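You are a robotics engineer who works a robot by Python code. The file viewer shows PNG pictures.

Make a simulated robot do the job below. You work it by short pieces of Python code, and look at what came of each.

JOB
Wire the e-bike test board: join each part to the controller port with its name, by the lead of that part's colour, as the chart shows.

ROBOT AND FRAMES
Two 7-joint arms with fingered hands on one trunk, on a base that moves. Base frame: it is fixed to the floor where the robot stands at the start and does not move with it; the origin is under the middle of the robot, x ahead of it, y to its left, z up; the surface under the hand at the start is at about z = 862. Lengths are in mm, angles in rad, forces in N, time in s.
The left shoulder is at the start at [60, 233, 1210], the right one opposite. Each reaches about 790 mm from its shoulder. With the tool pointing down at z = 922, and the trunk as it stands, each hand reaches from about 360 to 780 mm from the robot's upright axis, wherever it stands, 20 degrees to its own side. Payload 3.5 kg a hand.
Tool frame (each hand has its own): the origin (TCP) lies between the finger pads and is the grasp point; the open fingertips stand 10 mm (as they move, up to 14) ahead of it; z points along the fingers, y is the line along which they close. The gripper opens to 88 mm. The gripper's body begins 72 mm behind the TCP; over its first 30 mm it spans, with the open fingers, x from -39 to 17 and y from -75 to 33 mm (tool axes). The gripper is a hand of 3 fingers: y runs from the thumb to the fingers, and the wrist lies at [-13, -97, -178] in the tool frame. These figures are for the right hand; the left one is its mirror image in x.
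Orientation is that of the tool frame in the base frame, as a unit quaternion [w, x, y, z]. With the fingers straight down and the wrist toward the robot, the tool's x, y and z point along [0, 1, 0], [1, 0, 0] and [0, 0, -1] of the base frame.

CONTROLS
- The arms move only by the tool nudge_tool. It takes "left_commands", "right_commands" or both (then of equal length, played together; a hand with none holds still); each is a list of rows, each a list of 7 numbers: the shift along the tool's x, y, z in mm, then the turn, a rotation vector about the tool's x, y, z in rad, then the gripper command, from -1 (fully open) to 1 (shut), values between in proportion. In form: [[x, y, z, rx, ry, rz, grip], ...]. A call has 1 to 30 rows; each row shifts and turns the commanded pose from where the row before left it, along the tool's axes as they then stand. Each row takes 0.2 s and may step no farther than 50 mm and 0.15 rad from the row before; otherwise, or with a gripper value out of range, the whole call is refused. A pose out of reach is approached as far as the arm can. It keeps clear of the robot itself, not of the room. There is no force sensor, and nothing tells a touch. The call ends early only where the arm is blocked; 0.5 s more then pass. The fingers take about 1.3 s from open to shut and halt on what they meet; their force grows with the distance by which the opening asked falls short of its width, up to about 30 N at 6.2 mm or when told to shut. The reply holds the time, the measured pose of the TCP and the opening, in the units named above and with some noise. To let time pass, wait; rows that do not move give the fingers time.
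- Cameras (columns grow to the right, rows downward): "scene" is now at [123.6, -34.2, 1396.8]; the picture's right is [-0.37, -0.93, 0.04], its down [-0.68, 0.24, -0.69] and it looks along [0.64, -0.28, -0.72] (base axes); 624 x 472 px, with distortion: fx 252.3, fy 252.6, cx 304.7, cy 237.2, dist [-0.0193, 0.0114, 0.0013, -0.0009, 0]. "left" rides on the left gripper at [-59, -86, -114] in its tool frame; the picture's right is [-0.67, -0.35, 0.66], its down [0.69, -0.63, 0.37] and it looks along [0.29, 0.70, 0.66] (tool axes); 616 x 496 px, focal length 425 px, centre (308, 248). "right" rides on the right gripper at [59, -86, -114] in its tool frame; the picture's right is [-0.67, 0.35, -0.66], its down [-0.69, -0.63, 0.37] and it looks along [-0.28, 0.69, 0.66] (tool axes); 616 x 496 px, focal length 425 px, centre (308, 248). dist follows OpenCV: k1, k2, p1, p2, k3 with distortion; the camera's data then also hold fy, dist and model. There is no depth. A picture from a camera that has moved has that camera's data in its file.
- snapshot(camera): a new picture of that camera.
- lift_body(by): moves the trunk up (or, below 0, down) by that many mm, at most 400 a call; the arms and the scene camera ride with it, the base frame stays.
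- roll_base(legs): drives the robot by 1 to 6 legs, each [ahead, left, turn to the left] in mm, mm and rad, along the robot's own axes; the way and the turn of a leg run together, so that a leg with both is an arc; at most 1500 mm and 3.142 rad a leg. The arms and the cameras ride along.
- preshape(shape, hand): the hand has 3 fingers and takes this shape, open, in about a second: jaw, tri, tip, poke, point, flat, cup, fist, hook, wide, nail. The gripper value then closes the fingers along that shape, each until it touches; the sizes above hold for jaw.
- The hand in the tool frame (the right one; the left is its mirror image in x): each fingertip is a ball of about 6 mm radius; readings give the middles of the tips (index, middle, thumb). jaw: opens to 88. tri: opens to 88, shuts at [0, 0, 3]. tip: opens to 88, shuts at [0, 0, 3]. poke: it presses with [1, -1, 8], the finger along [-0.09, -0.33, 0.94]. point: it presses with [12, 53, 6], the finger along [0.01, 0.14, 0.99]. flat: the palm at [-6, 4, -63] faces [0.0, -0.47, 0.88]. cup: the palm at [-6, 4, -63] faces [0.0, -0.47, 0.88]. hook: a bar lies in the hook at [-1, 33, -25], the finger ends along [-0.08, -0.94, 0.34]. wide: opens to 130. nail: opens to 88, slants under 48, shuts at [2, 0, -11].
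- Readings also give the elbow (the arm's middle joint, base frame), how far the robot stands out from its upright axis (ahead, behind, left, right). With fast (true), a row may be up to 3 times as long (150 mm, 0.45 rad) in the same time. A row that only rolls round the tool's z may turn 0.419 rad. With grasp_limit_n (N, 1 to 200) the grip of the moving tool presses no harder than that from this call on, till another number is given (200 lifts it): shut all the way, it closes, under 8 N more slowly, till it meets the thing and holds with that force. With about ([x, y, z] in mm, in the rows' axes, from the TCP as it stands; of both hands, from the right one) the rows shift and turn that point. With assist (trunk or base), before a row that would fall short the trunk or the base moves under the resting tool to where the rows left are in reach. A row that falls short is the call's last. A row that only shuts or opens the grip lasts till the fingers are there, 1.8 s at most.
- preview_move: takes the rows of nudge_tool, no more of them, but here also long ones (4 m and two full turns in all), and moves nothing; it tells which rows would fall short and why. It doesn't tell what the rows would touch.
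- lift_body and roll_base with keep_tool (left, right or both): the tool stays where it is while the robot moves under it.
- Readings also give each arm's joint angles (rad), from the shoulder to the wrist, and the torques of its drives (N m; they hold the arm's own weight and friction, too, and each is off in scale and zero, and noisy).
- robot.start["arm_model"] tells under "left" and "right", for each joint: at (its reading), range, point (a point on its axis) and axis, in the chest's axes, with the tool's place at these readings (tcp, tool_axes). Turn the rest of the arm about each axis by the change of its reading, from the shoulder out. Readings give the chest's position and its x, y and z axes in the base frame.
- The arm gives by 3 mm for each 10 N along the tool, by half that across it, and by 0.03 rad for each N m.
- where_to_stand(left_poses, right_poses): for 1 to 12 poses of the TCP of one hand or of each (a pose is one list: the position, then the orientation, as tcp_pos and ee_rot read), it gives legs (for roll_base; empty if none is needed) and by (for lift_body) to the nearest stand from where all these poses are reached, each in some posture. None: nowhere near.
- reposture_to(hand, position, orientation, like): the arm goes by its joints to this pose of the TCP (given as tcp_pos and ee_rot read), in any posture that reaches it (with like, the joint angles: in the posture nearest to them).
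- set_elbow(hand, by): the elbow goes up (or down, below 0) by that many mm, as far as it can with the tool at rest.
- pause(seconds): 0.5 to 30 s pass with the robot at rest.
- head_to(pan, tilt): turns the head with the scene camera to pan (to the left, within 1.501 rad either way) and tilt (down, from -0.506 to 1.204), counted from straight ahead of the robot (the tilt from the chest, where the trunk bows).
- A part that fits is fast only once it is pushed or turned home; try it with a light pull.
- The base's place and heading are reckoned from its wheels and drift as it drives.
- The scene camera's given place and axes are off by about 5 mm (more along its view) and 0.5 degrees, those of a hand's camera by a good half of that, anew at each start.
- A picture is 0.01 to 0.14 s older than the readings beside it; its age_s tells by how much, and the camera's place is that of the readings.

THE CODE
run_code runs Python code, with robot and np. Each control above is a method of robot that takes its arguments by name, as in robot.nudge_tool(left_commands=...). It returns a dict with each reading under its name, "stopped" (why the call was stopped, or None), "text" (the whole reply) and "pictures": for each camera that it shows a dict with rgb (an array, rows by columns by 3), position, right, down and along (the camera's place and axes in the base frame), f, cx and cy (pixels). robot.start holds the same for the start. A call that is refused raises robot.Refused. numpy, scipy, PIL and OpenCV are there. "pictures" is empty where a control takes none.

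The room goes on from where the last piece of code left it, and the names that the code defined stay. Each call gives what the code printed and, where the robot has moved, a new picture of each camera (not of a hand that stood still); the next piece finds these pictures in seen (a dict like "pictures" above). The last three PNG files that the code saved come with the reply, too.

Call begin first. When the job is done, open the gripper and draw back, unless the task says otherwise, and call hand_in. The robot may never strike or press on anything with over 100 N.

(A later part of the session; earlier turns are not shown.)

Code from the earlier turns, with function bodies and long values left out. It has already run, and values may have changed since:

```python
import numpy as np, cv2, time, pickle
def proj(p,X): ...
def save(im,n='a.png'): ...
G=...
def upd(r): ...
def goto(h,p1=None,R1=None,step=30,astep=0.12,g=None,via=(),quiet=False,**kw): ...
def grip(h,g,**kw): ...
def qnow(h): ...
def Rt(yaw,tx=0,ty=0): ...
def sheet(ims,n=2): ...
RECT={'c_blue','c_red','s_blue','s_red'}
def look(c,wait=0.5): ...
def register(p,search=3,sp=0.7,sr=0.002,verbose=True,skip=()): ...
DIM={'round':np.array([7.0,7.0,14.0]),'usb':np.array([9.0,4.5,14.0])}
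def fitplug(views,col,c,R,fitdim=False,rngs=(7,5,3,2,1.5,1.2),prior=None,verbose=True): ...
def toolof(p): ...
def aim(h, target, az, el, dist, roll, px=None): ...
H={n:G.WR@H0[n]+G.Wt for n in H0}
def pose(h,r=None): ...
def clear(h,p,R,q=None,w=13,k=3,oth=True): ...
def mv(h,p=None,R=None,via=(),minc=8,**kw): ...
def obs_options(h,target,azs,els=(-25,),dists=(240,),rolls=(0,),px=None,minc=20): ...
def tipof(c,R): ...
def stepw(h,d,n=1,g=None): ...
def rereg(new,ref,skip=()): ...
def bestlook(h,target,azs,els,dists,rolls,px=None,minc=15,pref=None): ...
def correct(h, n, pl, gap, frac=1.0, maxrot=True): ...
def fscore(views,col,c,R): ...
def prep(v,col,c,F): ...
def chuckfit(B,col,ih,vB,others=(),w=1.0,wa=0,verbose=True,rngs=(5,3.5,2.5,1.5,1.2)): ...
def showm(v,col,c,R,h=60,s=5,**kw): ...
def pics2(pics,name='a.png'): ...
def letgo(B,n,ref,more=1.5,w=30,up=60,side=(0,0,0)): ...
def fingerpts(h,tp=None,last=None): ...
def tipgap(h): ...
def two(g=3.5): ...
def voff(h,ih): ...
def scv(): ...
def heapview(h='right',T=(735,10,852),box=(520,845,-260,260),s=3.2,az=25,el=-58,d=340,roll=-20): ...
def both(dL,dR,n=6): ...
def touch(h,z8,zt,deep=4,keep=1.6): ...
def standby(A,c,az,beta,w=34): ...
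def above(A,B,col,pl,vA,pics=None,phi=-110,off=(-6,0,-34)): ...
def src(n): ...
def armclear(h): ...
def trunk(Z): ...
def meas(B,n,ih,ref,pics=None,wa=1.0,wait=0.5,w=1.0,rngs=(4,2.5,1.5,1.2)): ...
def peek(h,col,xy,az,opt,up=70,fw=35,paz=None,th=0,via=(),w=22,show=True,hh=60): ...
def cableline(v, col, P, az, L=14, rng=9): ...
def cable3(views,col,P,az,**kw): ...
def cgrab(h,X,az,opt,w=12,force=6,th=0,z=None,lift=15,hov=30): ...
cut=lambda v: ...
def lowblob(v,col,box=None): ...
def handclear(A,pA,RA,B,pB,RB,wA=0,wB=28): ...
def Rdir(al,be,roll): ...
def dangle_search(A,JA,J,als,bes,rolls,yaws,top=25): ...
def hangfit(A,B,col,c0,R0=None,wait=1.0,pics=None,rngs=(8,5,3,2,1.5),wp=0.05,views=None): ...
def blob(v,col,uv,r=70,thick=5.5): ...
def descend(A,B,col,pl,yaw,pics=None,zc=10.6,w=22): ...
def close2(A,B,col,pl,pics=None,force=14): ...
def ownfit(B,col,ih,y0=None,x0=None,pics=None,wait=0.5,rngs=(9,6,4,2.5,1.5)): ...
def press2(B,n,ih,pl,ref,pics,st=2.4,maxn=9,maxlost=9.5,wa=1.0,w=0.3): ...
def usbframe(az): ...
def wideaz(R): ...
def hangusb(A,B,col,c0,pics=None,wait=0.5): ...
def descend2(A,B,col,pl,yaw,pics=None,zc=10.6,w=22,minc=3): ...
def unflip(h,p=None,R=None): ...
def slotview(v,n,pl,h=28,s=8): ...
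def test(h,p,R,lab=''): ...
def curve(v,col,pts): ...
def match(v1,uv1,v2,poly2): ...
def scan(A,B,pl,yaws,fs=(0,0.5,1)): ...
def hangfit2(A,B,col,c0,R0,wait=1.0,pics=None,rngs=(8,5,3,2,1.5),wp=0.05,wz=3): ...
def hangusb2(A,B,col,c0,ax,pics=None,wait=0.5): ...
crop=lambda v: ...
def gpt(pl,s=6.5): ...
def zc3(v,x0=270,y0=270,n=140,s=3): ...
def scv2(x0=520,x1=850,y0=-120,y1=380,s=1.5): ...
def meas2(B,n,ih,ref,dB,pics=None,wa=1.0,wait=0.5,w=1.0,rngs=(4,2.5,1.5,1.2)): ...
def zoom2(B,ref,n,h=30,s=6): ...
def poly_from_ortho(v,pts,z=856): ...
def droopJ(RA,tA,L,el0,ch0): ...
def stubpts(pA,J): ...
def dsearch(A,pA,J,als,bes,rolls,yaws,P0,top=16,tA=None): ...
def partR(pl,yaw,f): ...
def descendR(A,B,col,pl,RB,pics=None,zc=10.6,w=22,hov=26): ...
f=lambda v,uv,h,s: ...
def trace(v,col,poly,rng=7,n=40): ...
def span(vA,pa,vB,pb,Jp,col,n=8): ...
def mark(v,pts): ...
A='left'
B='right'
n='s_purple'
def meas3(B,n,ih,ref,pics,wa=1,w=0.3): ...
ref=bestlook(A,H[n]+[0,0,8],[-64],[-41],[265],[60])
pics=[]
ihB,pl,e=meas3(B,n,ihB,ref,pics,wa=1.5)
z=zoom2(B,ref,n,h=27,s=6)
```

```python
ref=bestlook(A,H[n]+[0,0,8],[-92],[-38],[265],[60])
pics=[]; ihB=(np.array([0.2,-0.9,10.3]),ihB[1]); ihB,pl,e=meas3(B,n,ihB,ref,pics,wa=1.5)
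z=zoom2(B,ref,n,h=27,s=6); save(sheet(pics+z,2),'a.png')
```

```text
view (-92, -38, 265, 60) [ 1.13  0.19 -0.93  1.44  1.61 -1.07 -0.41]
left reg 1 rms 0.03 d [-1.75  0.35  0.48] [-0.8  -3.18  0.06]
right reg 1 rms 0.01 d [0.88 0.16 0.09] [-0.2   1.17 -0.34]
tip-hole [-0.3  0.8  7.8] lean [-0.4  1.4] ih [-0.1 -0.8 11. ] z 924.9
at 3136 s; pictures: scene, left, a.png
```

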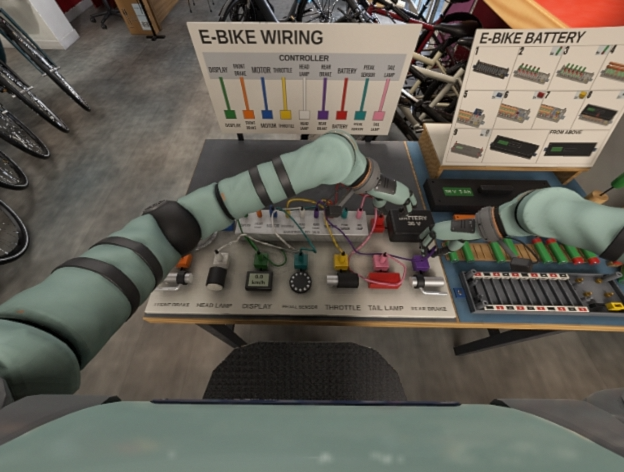

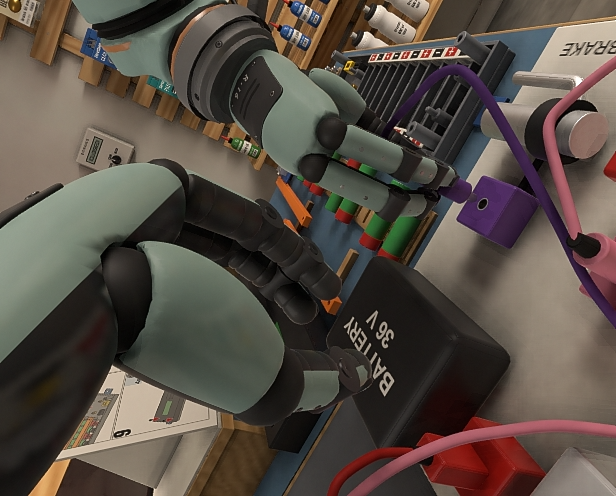

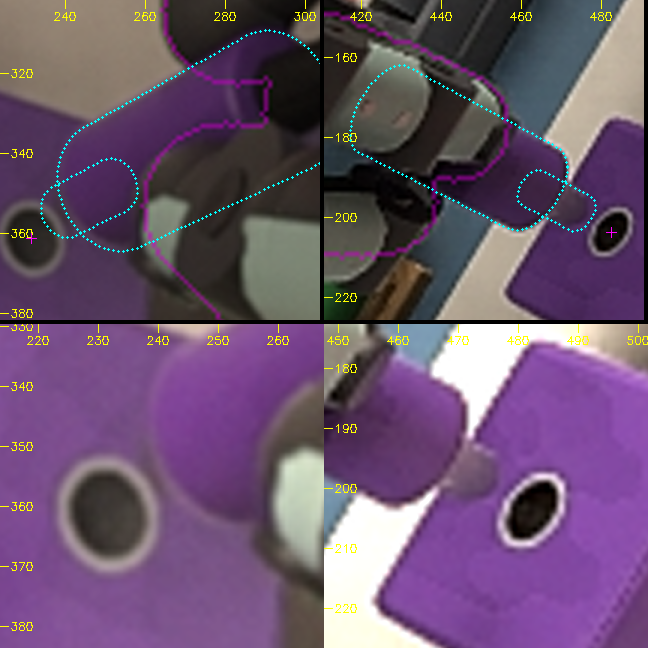

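```python
pics=[]; stepw(B,[-e[0],-e[1],2.2-e[2]],3); ihB,pl,e=meas(B,n,ihB,ref,pics,wa=2,w=0.3)
for k in range(3):
    if np.linalg.norm(e[:2])<0.8: break
    stepw(B,[-e[0]*0.7,-e[1]*0.7,np.clip(1.2-e[2],-0.8,0.8)],1); ihB,pl,e=meas(B,n,ihB,ref,pics,wa=2,w=0.3)
z=zoom2(B,ref,n,h=20,s=8); save(sheet(pics[-2:]+z,2),'a.png')
```

```text
tip-hole [ 0.2 -1.2  1.5] gap 10.0 lean [-1.1  1.5]  ih [ 0.4 -1.5  9.8] z 918.4 w 5.3
tip-hole [-2.3 -0.5  1.8] gap 10.2 lean [-0.9  0.9]  ih [ 0.3 -1.4  9.8] z 918.5 w 5.3
tip-hole [1.4 0.6 1.7] gap 10.2 lean [-0.7  1.1]  ih [ 0.  -1.  10.1] z 918.2 w 5.3
tip-hole [-0.3  0.4  0.3] gap 8.8 lean [-0.5  1. ]  ih [-0.2 -0.5 10.8] z 917.4 w 5.3
at 3142 s; pictures: scene, right, a.png
```

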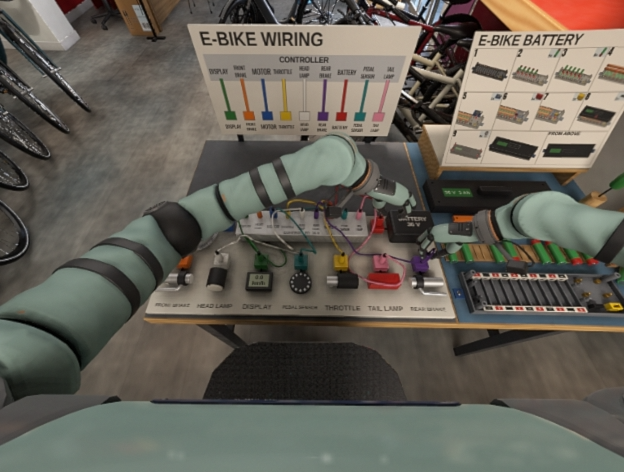

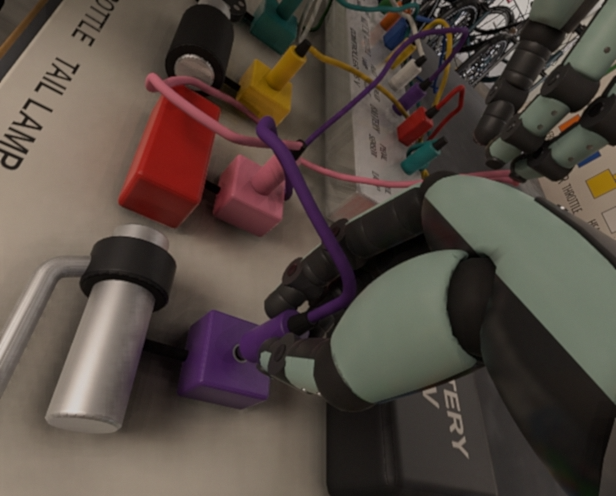

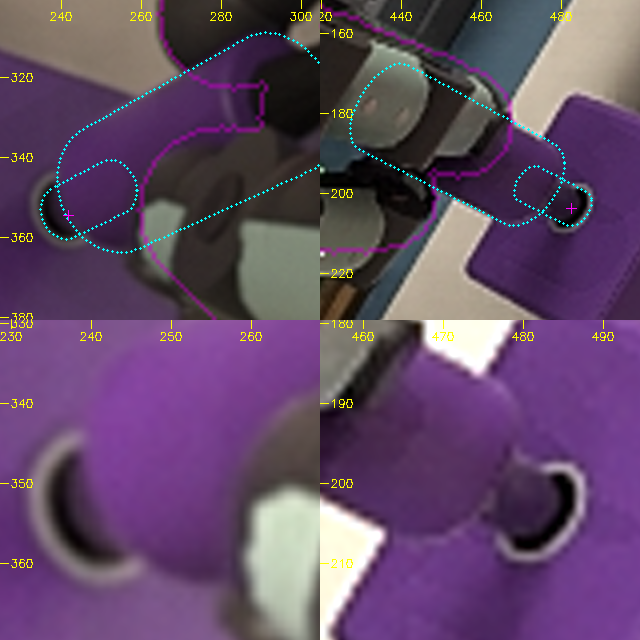

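```python
pics=[]; ihB,pl=press2(B,n,ihB,pl,ref,pics,wa=1.5,w=0.3,maxn=8,maxlost=8.5); pics2(pics)
```

```text
tip-hole [ 0.6 -0.  -2.8] gap 5.7 lean [-0.8  1.3]  ih [-0.4 -0.7 10.9] z 916.1 w 5.6
      over 1.1 lost -0.7 gap 16.8
tip-hole [ 0.3 -0.4 -4.8] gap 3.7 lean [-0.7  1.2]  ih [ 0.  -0.4 11.1] z 913.6 w 5.3
      over 1.0 lost -0.3 gap 16.9
tip-hole [ 1.4  2.1 -6.4] gap 2.1 lean [-0.6  1.3]  ih [-0.3 -0.1 10.9] z 912.6 w 5.1
      over 2.4 lost 0.5 gap 17.2
tip-hole [ 1.   0.9 -7.9] gap 0.6 lean [-0.4  1.1]  ih [-0.5 -0.3 10.8] z 911.1 w 6.6
      over 3.3 lost 1.4 gap 17.3
tip-hole [ 1.4  2.2 -9.1] gap -0.6 lean [-0.8  1.5]  ih [-0.6  0.  10.7] z 909.6 w 6.2
      over 4.2 lost 2.6 gap 17.0
at 3147 s; pictures: scene, right, a.png
```

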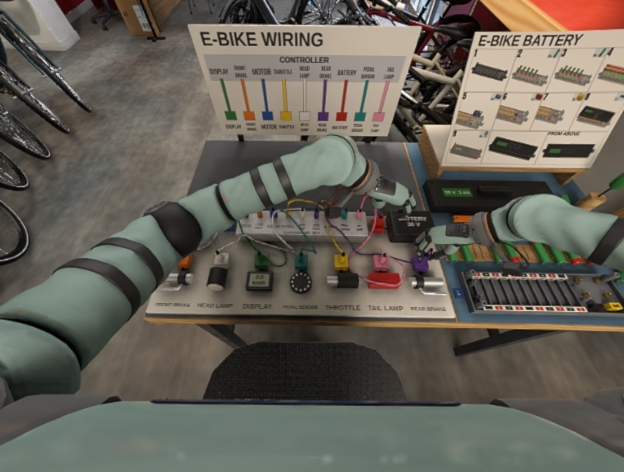

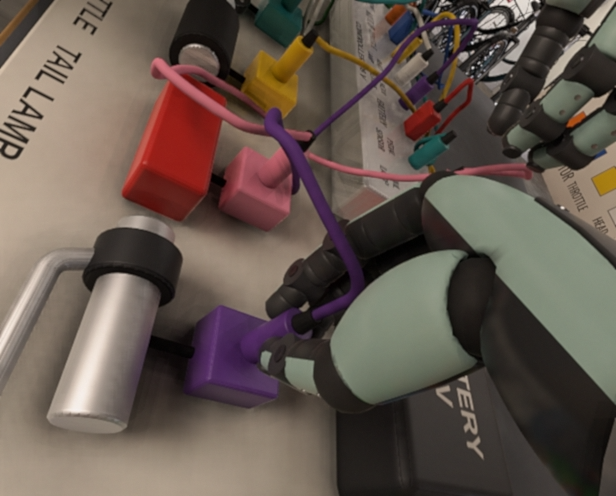

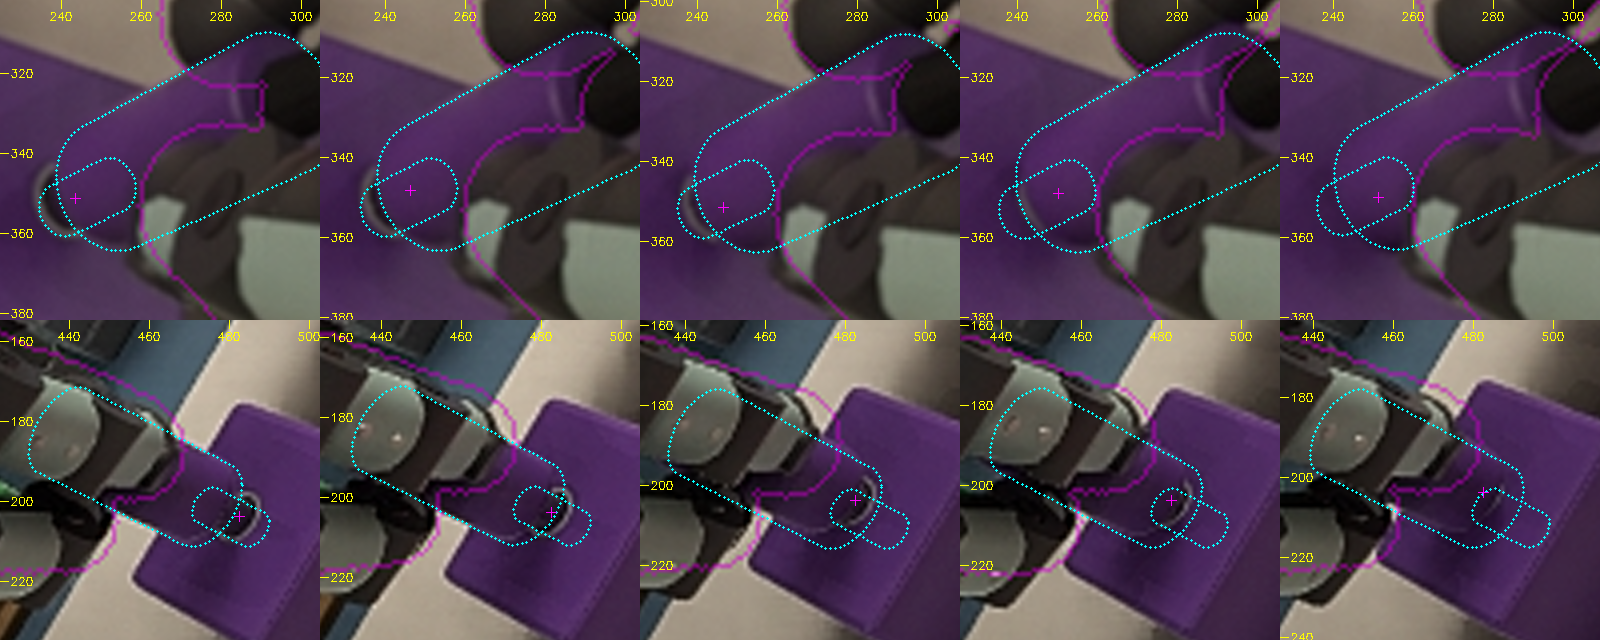

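```python
zs=[zoom2(B,ref,n,h=24,s=6)]
for k in range(2):
    z0=pose(B)[0][2]; stepw(B,[0,0,-1.6],2); upd(robot.pause(seconds=0.5)); G.over+=1.6-(z0-pose(B)[0][2]); print('z %.1f over %.1f'%(pose(B)[0][2],G.over),tipgap(B)); zs.append(zoom2(B,ref,n,h=24,s=6))
save(sheet([z[0] for z in zs]+[z[1] for z in zs],3),'a.png')
```

```text
z 906.2 over 3.0 (np.float64(16.15), np.float64(-0.4249999999999998))
z 906.1 over 4.5 (np.float64(16.15), np.float64(-0.4249999999999998))
at 3151 s; pictures: scene, a.png
```

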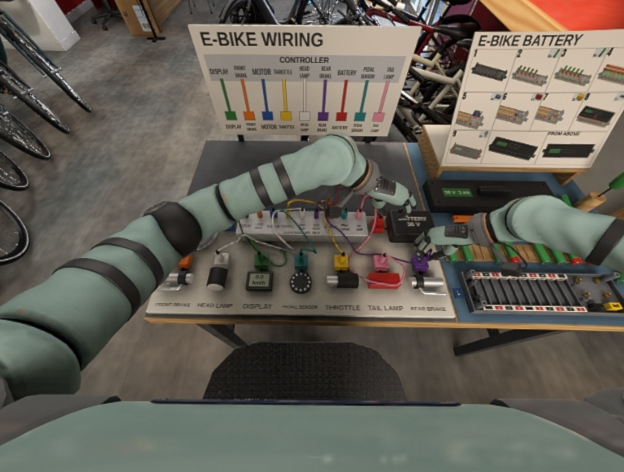

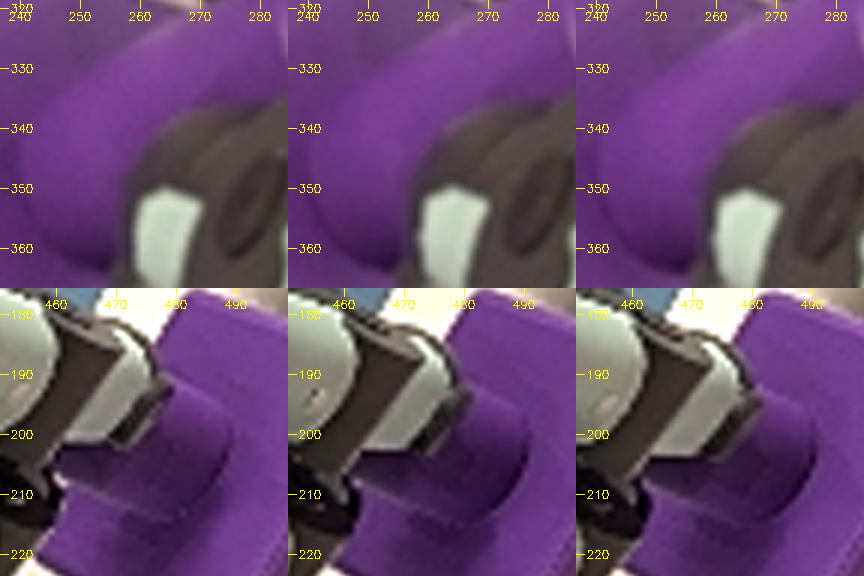

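```python
ims=letgo(B,n,ref,more=0.2,w=24,side=(0,0,0),up=30); save(sheet(list(ims),2),'a.png'); v=look(A,0); save(cv2.resize(np.clip(v['rgb'][40:340,300:616]*1.4,0,255).astype(np.uint8),None,fx=2,fy=2),'b.png')
```

```text
purple c [ 362.78 -285.44  896.51] axis [-0.002, 0.002, -1.0] az 134.3 n [(27, 121), (5, 93)] mad 0.41 
s_purple seat gap -2.08
at 3156 s; pictures: scene, right, a.png, b.png
```

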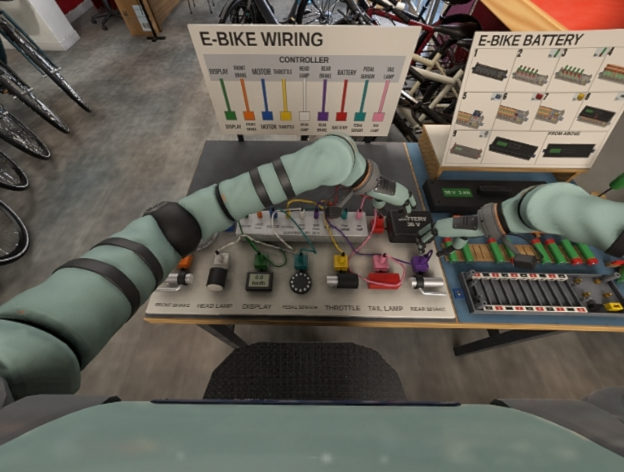

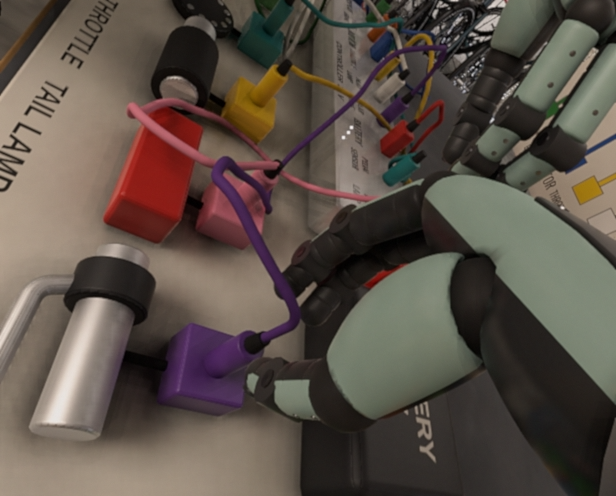

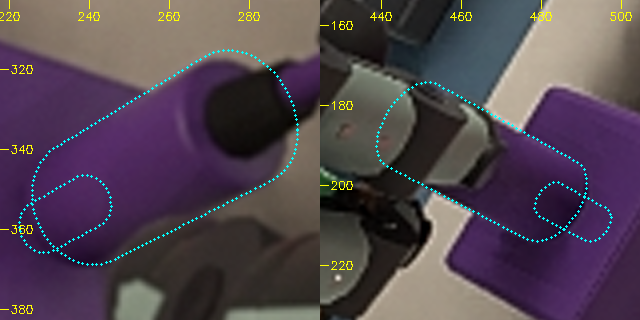

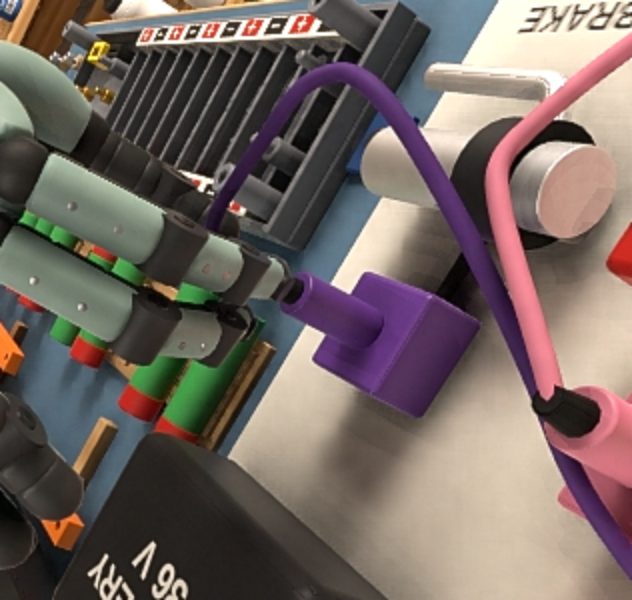

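```python
p,R=pose(B); goto(B,p+[0,0,25]+R@np.array([-14,0,0.]),R,step=6,quiet=True); goto(B,p+[0,0,100]+R@np.array([-25,0,0.]),R,step=12,quiet=True)
vA=look(A,0.5); save(crop(np.clip(vA['rgb']*1.7,0,255).astype(np.uint8),proj(ref,H[n]+[0,0,12]),45,7),'a.png')
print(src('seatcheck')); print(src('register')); print({k:v.round(1).tolist() for k,v in H.items()}); print(DIM,RECT)
```

```text
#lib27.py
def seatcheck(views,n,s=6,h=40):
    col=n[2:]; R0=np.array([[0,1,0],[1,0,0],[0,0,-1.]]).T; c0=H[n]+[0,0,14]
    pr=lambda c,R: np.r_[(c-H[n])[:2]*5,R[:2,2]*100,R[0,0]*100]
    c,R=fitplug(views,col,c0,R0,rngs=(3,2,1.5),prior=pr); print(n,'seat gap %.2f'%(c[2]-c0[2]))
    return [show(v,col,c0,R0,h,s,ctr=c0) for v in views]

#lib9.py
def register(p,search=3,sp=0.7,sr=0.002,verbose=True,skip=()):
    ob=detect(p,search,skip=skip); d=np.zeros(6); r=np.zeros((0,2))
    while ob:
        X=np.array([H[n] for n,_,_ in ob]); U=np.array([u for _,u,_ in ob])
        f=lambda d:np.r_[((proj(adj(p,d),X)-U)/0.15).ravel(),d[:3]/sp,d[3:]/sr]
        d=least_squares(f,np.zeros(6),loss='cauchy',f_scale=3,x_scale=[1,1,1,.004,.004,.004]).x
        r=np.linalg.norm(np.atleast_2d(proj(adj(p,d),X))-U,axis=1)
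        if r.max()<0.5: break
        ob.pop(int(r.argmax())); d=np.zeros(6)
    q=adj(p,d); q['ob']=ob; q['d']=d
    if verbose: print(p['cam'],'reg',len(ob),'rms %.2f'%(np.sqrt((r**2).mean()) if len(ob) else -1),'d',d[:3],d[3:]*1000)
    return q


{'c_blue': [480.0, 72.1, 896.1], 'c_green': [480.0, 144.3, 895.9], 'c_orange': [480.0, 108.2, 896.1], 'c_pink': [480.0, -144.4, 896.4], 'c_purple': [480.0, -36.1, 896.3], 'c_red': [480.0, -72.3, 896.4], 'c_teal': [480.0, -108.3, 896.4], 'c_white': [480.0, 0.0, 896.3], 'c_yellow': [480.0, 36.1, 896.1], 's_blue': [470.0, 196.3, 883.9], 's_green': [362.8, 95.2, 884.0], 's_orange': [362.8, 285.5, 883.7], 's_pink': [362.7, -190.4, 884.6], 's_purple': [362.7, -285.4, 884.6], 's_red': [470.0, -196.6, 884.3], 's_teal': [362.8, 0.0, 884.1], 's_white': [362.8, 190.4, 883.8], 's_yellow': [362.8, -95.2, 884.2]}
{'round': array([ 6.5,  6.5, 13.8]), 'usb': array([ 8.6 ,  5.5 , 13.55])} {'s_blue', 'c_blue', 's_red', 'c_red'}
at 3160 s; pictures: scene, right, a.png
```

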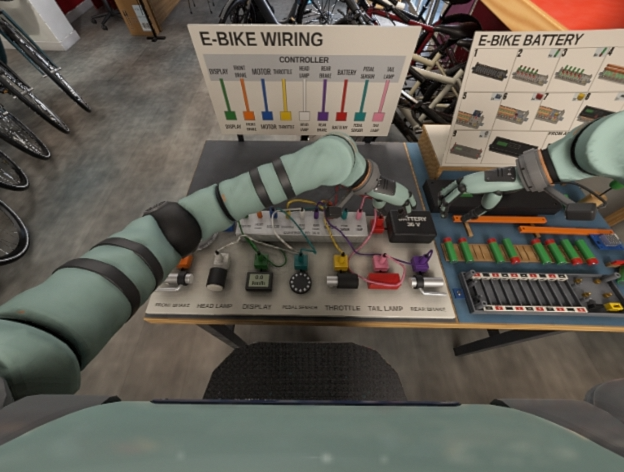

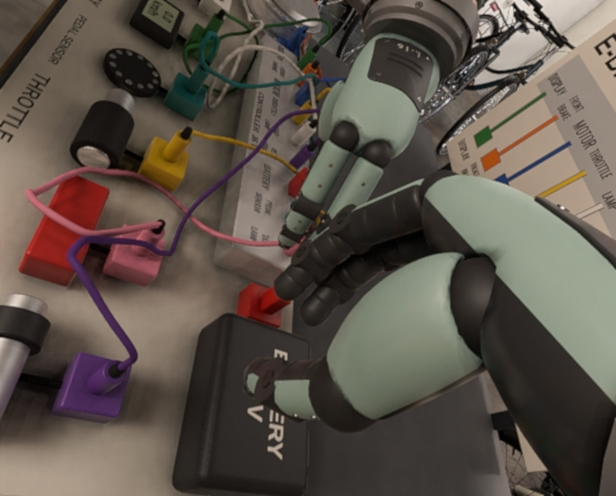

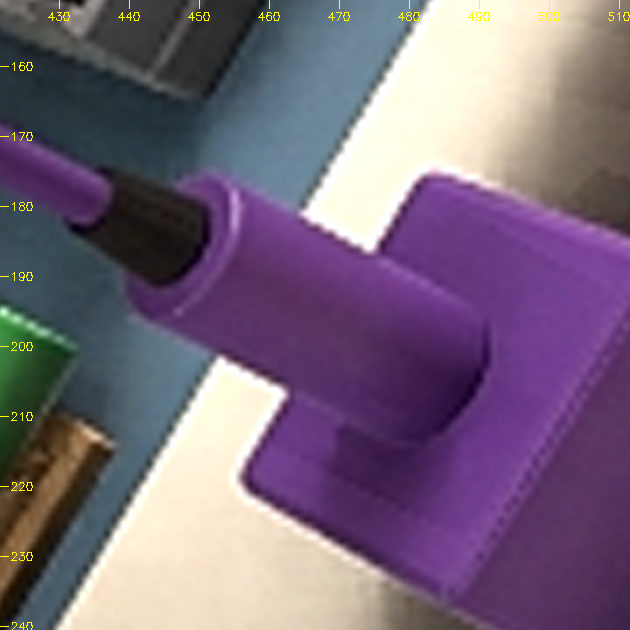

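```python
p,R=pose(A); mv(A,p+[0,0,70],R,quiet=True,minc=5)
p,R=pose(B); mv(B,p+[20,0,50],R,quiet=True,minc=5)
for h,T,azs,rolls,px in(('left',(480,60,905),[-10,-25,-40],[30,60,90],(470,230)),('right',(480,-90,905),[10,25,40],[-30,-60,-90],(146,230))):
    o=obs_options(h,np.array(T,float),azs,[-32,-40],[290,330],rolls,px,15)
    for c in sorted(o,key=lambda c:c[0]):
        if c[5][2]>1005 and c[0]<1.5: print(h,round(c[0],2),c[1:5],c[5].round(),c[7])
```

```text
left 1.06 (-40, -40, 290, 60) [ 437.  166. 1021.] (87.5, 'mtip', 'rel_c_green')
left 1.16 (-40, -32, 290, 60) [ 426.  175. 1006.] (81.6, 'mtip', 'rel_c_green')
left 1.23 (-40, -40, 290, 90) [ 436.  141. 1039.] (102.8, 'itip', 'rel_c_green')
left 1.27 (-40, -40, 330, 30) [ 402.  201. 1024.] (94.6, 'ttip', 'rel_s_white')
left 1.32 (-40, -40, 330, 60) [ 414.  185. 1047.] (120.4, 'ttip', 'rel_s_white')
left 1.41 (-40, -32, 290, 90) [ 423.  153. 1026.] (97.2, 'itip', 'rel_c_green')
at 3162 s; pictures: scene, right, left
```

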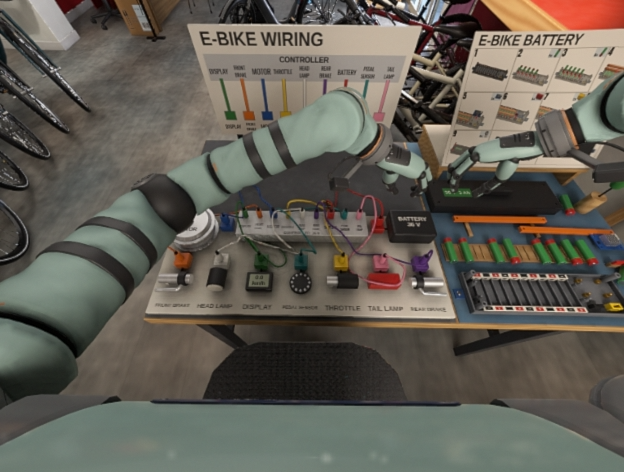

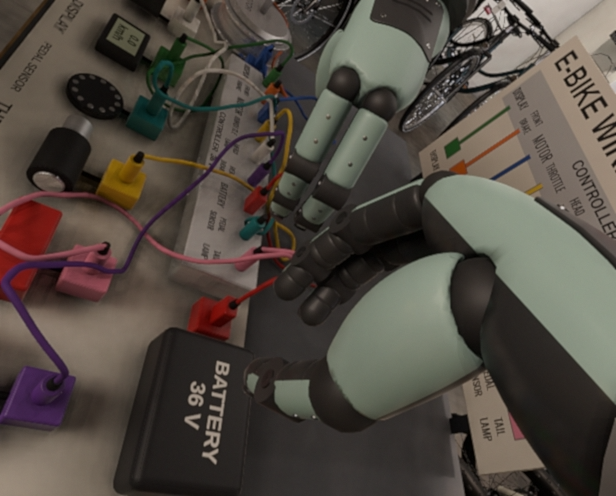

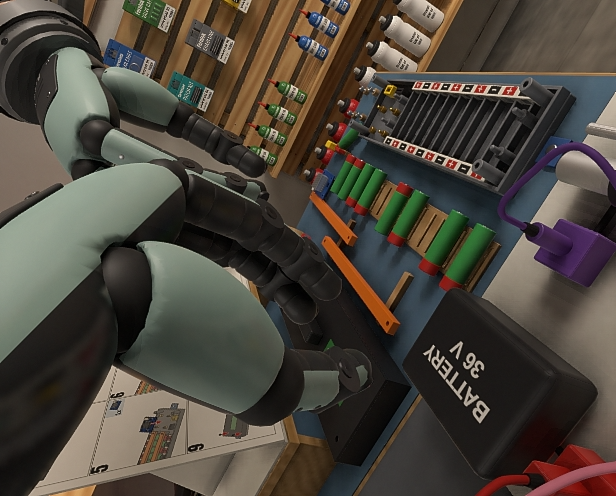

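```python
def cropn(v,n,h=34,s=5,gain=1.6):
    im=crop(np.clip(v['rgb']*gain,0,255).astype(np.uint8),proj(v,H[n]+[0,0,11]),h,s).copy()
    cv2.putText(im,n,(45,h*2*s-8),cv2.FONT_HERSHEY_SIMPLEX,0.7,(0,255,255),2); return im
VS={}
for y in(-150,-55,40,140):
    T=np.array([480,y,905.]); p,R=aim('left',T,-48,-37,285,75,(470,230)); print(p.round())
    mv('left',p,R,quiet=True,minc=20); VS[y]=look('left',0.5)
L=[(-150,'s_red'),(-150,'c_pink'),(-150,'c_teal'),(-55,'c_red'),(-55,'c_purple'),(40,'c_white'),(40,'c_yellow'),(40,'c_blue'),(140,'c_orange'),(140,'c_green'),(140,'s_blue')]
save(sheet([cropn(VS[y],k) for y,k in L],4),'a.png')
```

```text
[ 450.  -49. 1023.]
[ 450.   46. 1023.]
[ 450.  141. 1023.]
[ 450.  241. 1023.]
at 3170 s; pictures: scene, left, a.png
```

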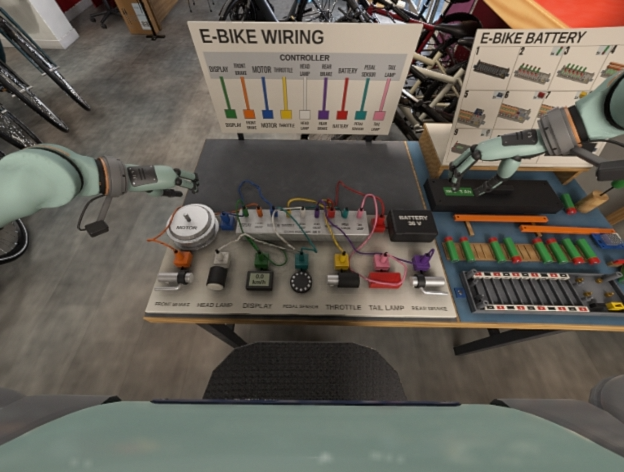

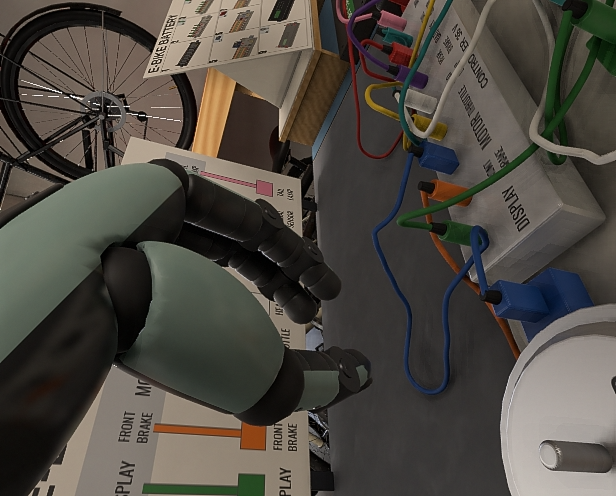

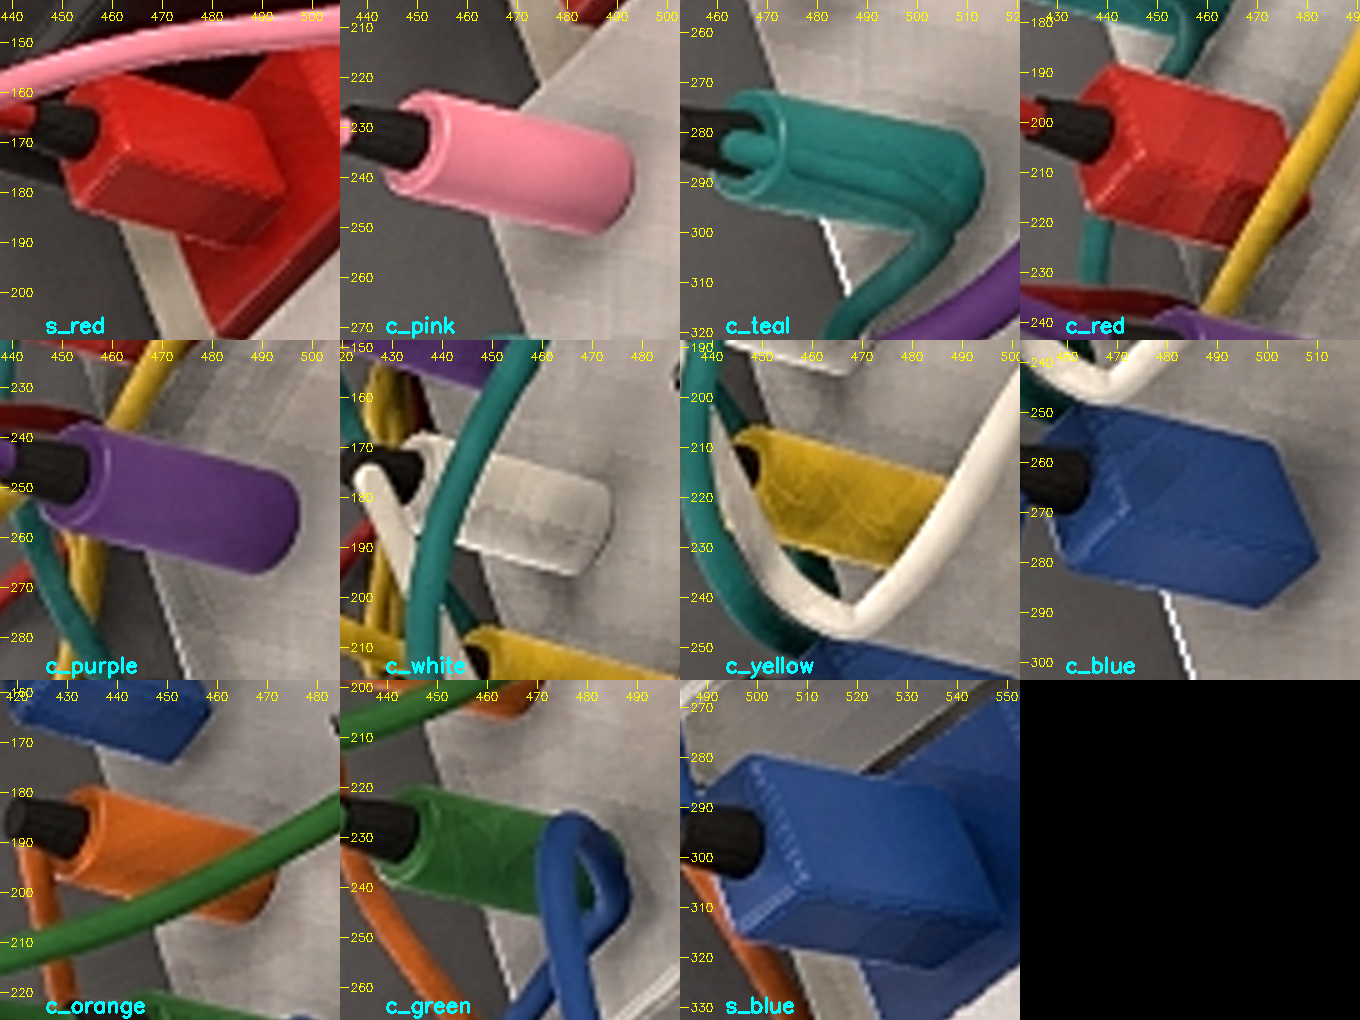

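```python
def gapfit(v,n):
    col=n[2:]; R0=np.array([[0,1,0],[1,0,0],[0,0,-1.]]).T; c0=H[n]+[0,0,14]
    pr=lambda c,R: np.r_[(c-H[n])[:2]*0.8,R[:2,2]*100,R[0,0]*100]
    V=prep(v,col,c0,[fingerpts(v['cam'],toolof(v))]); c,R=fitplug([V],col,c0,R0,rngs=(6,4,2.5,1.5),prior=pr,verbose=False); return round(float(c[2]-c0[2]),1),round(fscore([V],col,c,R))
for y,v in VS.items():
    print(y,[(k,)+gapfit(v,k) for k in H if (k[0]=='c' or k in('s_red','s_blue')) and abs(H[k][1]-y+15)<90])
VP={}
for y in(250,140,40,-60,-160):
    T=np.array([363,y,895.]); o=obs_options('left',T,[-55,-65,-75],[-38,-42],[290,310],[60,75,90],(470,230),20); o=[c for c in o if c[5][2]>1015]; o.sort(key=lambda c:c[0])
    if not o: print(y,'none'); continue
    c=o[0]; print(y,round(c[0],2),c[1:5],c[5].round())
    try: mv('left',c[5],c[6],quiet=True,minc=17); VP[y]=look('left',0.5)
    except RuntimeError as ex: print(ex)
L=[(250,'s_orange'),(140,'s_white'),(140,'s_green'),(40,'s_teal'),(-60,'s_yellow'),(-160,'s_pink'),(-160,'s_purple')]
save(sheet([cropn(VP[y],k) for y,k in L if y in VP]+[cropn(VS[140],'c_yellow')],4),'a.png')
for y,k in L:
    if y in VP: print(k,gapfit(VP[y],k))
```

```text
-150 [('c_pink', -1.4, 71), ('c_teal', -2.0, 67), ('s_red', -0.9, 32)]
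-55 [('c_pink', -1.4, 43), ('c_purple', -2.1, 66), ('c_red', -2.6, 42), ('c_teal', -1.9, 42), ('c_white', -1.9, 65)]
40 [('c_blue', -0.5, 61), ('c_orange', -0.7, 70), ('c_purple', -1.3, 28), ('c_white', -0.4, 54), ('c_yellow', -0.1, 31)]
140 [('c_blue', -1.4, 49), ('c_green', -2.7, 26), ('c_orange', -1.8, 42), ('c_yellow', -1.7, 28), ('s_blue', -2.9, 32)]
250 0.52 (-55, -42, 290, 75) [ 350.  348. 1024.]
140 0.48 (-75, -42, 290, 75) [ 384.  237. 1024.]
40 0.7 (-75, -38, 310, 60) [ 384.  170. 1020.]
-60 0.85 (-75, -42, 310, 60) [ 386.   61. 1028.]
-160 0.5 (-75, -42, 290, 75) [ 384.  -63. 1024.]
s_orange (-1.9, 27)
s_white (0.1, 79)
s_green (4.8, 16)
s_teal (-0.9, 26)
s_yellow (3.3, 20)
s_pink (-2.1, 26)
s_purple (-6.4, 24)
at 3180 s; pictures: scene, left, a.png
```

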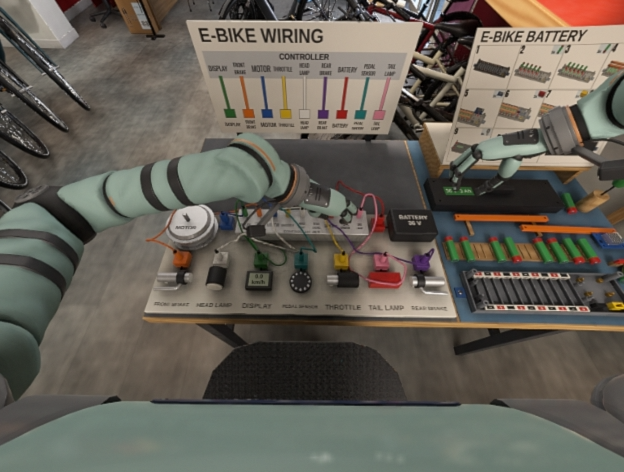

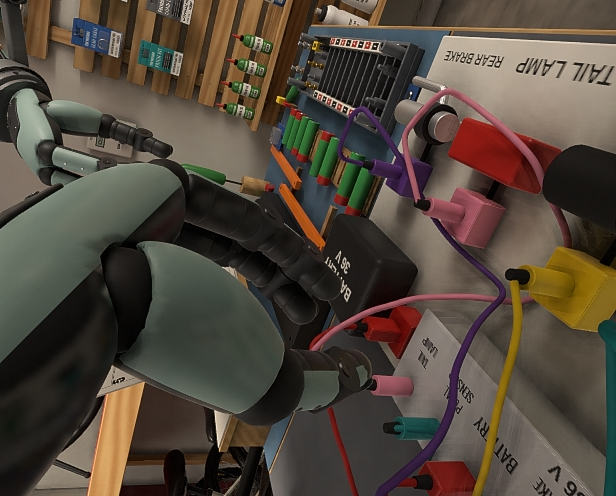

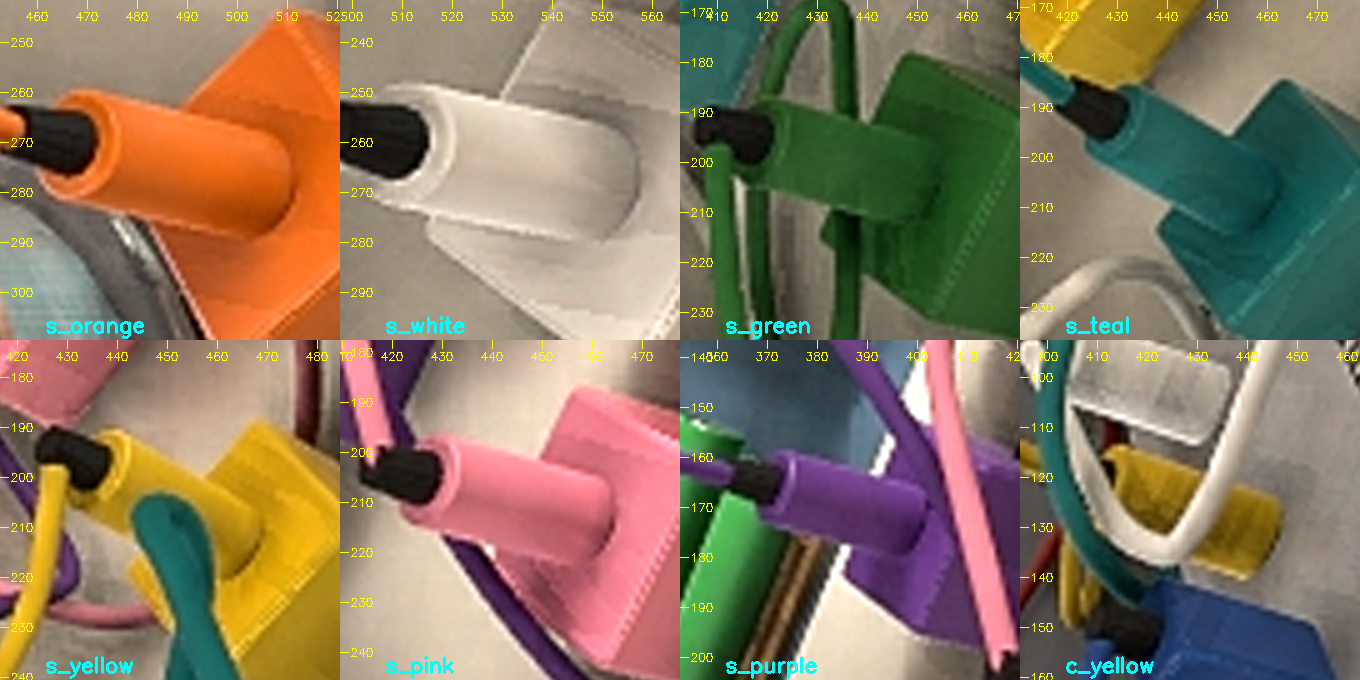

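```python
def ovl(v,n,h=34,s=6,a=15.5):
    col=n[2:]; R0=np.array([[0,1,0],[1,0,0],[0,0,-1.]]).T; c0=H[n]+[0,0,14]
    u0=proj(v,H[n]+[0,0,9]); im=crop(np.clip(v['rgb']*1.7,0,255).astype(np.uint8),u0,h,s).copy(); o=np.round(u0)-h
    tp=lambda X:tuple(((proj(v,X)-o+0.5)*s).astype(int))
    for z in(0.2,27.8):
        for t in np.linspace(0,2*np.pi,28,endpoint=False): cv2.circle(im,tp(H[n]+[6.5*np.cos(t),6.5*np.sin(t),z]),1,(0,255,255),-1)
    for sx in(-1,1):
        for t in np.linspace(-1,1,16):
            cv2.circle(im,tp(H[n]+[sx*a,t*a,0]),1,(255,0,255),-1); cv2.circle(im,tp(H[n]+[t*a,sx*a,0]),1,(255,0,255),-1)
    cv2.putText(im,n,(45,h*2*s-8),cv2.FONT_HERSHEY_SIMPLEX,0.7,(0,255,255),2); return im
save(sheet([ovl(VP[y],k,h=h) for y,k,h in[(140,'s_green',36),(250,'s_green',36),(40,'s_teal',36),(-60,'s_yellow',36),(-160,'s_pink',36),(40,'s_yellow',36)]],3),'a.png')
```

```text
at 3180 s; pictures: a.png
```

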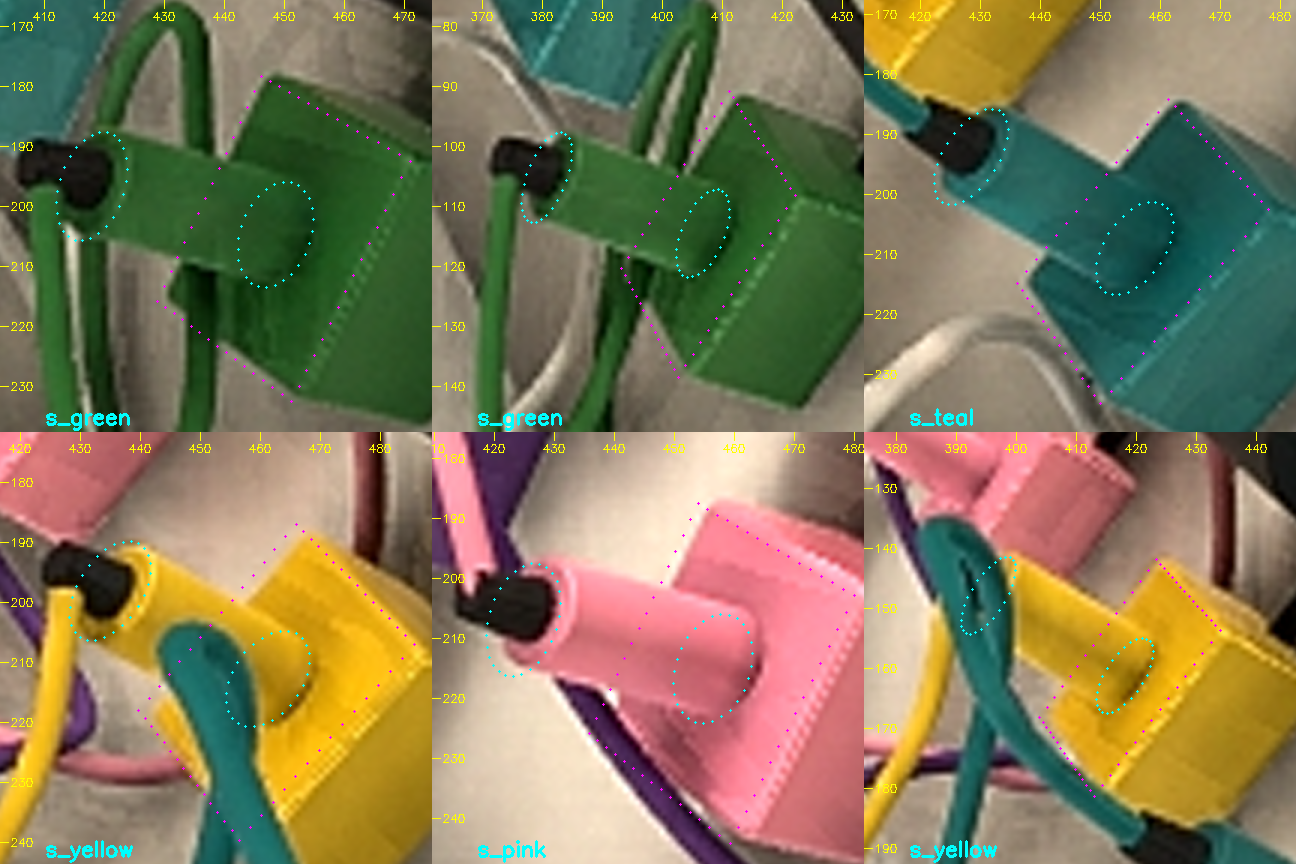

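```python
p,R=pose('left'); mv('left',p+[0,0,50],R,quiet=True,minc=15)
mv('left',[400,330,1130],Rt(-50),quiet=True,minc=20)
mv('right',[400,-340,1130],Rt(55),quiet=True,minc=20)
for h in('left','right'): grip(h,-1); print(h,pose(h)[0].round(),G.last[h+'_grip_width'],clear(h,*pose(h),qnow(h),w=88,k=1))
upd(robot.pause(seconds=3)); sc=look('scene'); s0=robot.start['pictures']['scene']
save(cv2.resize(np.clip(sc['rgb'][10:340,120:624]*1.25,0,255).astype(np.uint8),None,fx=2.6,fy=2.6,interpolation=cv2.INTER_CUBIC),'a.png')
save(cv2.resize(np.clip(np.asarray(s0['rgb'])*1.25,0,255).astype(np.uint8),None,fx=2,fy=2,interpolation=cv2.INTER_CUBIC),'b.png')
```

```text
left [ 401.  328. 1133.] 83.1 [(191.5, 'mtip', 'axle')]
right [ 398. -340. 1131.] 88.0 [(206.5, 'itip', 'rel_s_purple')]
at 3196 s; pictures: scene, right, left, a.png, b.png
```

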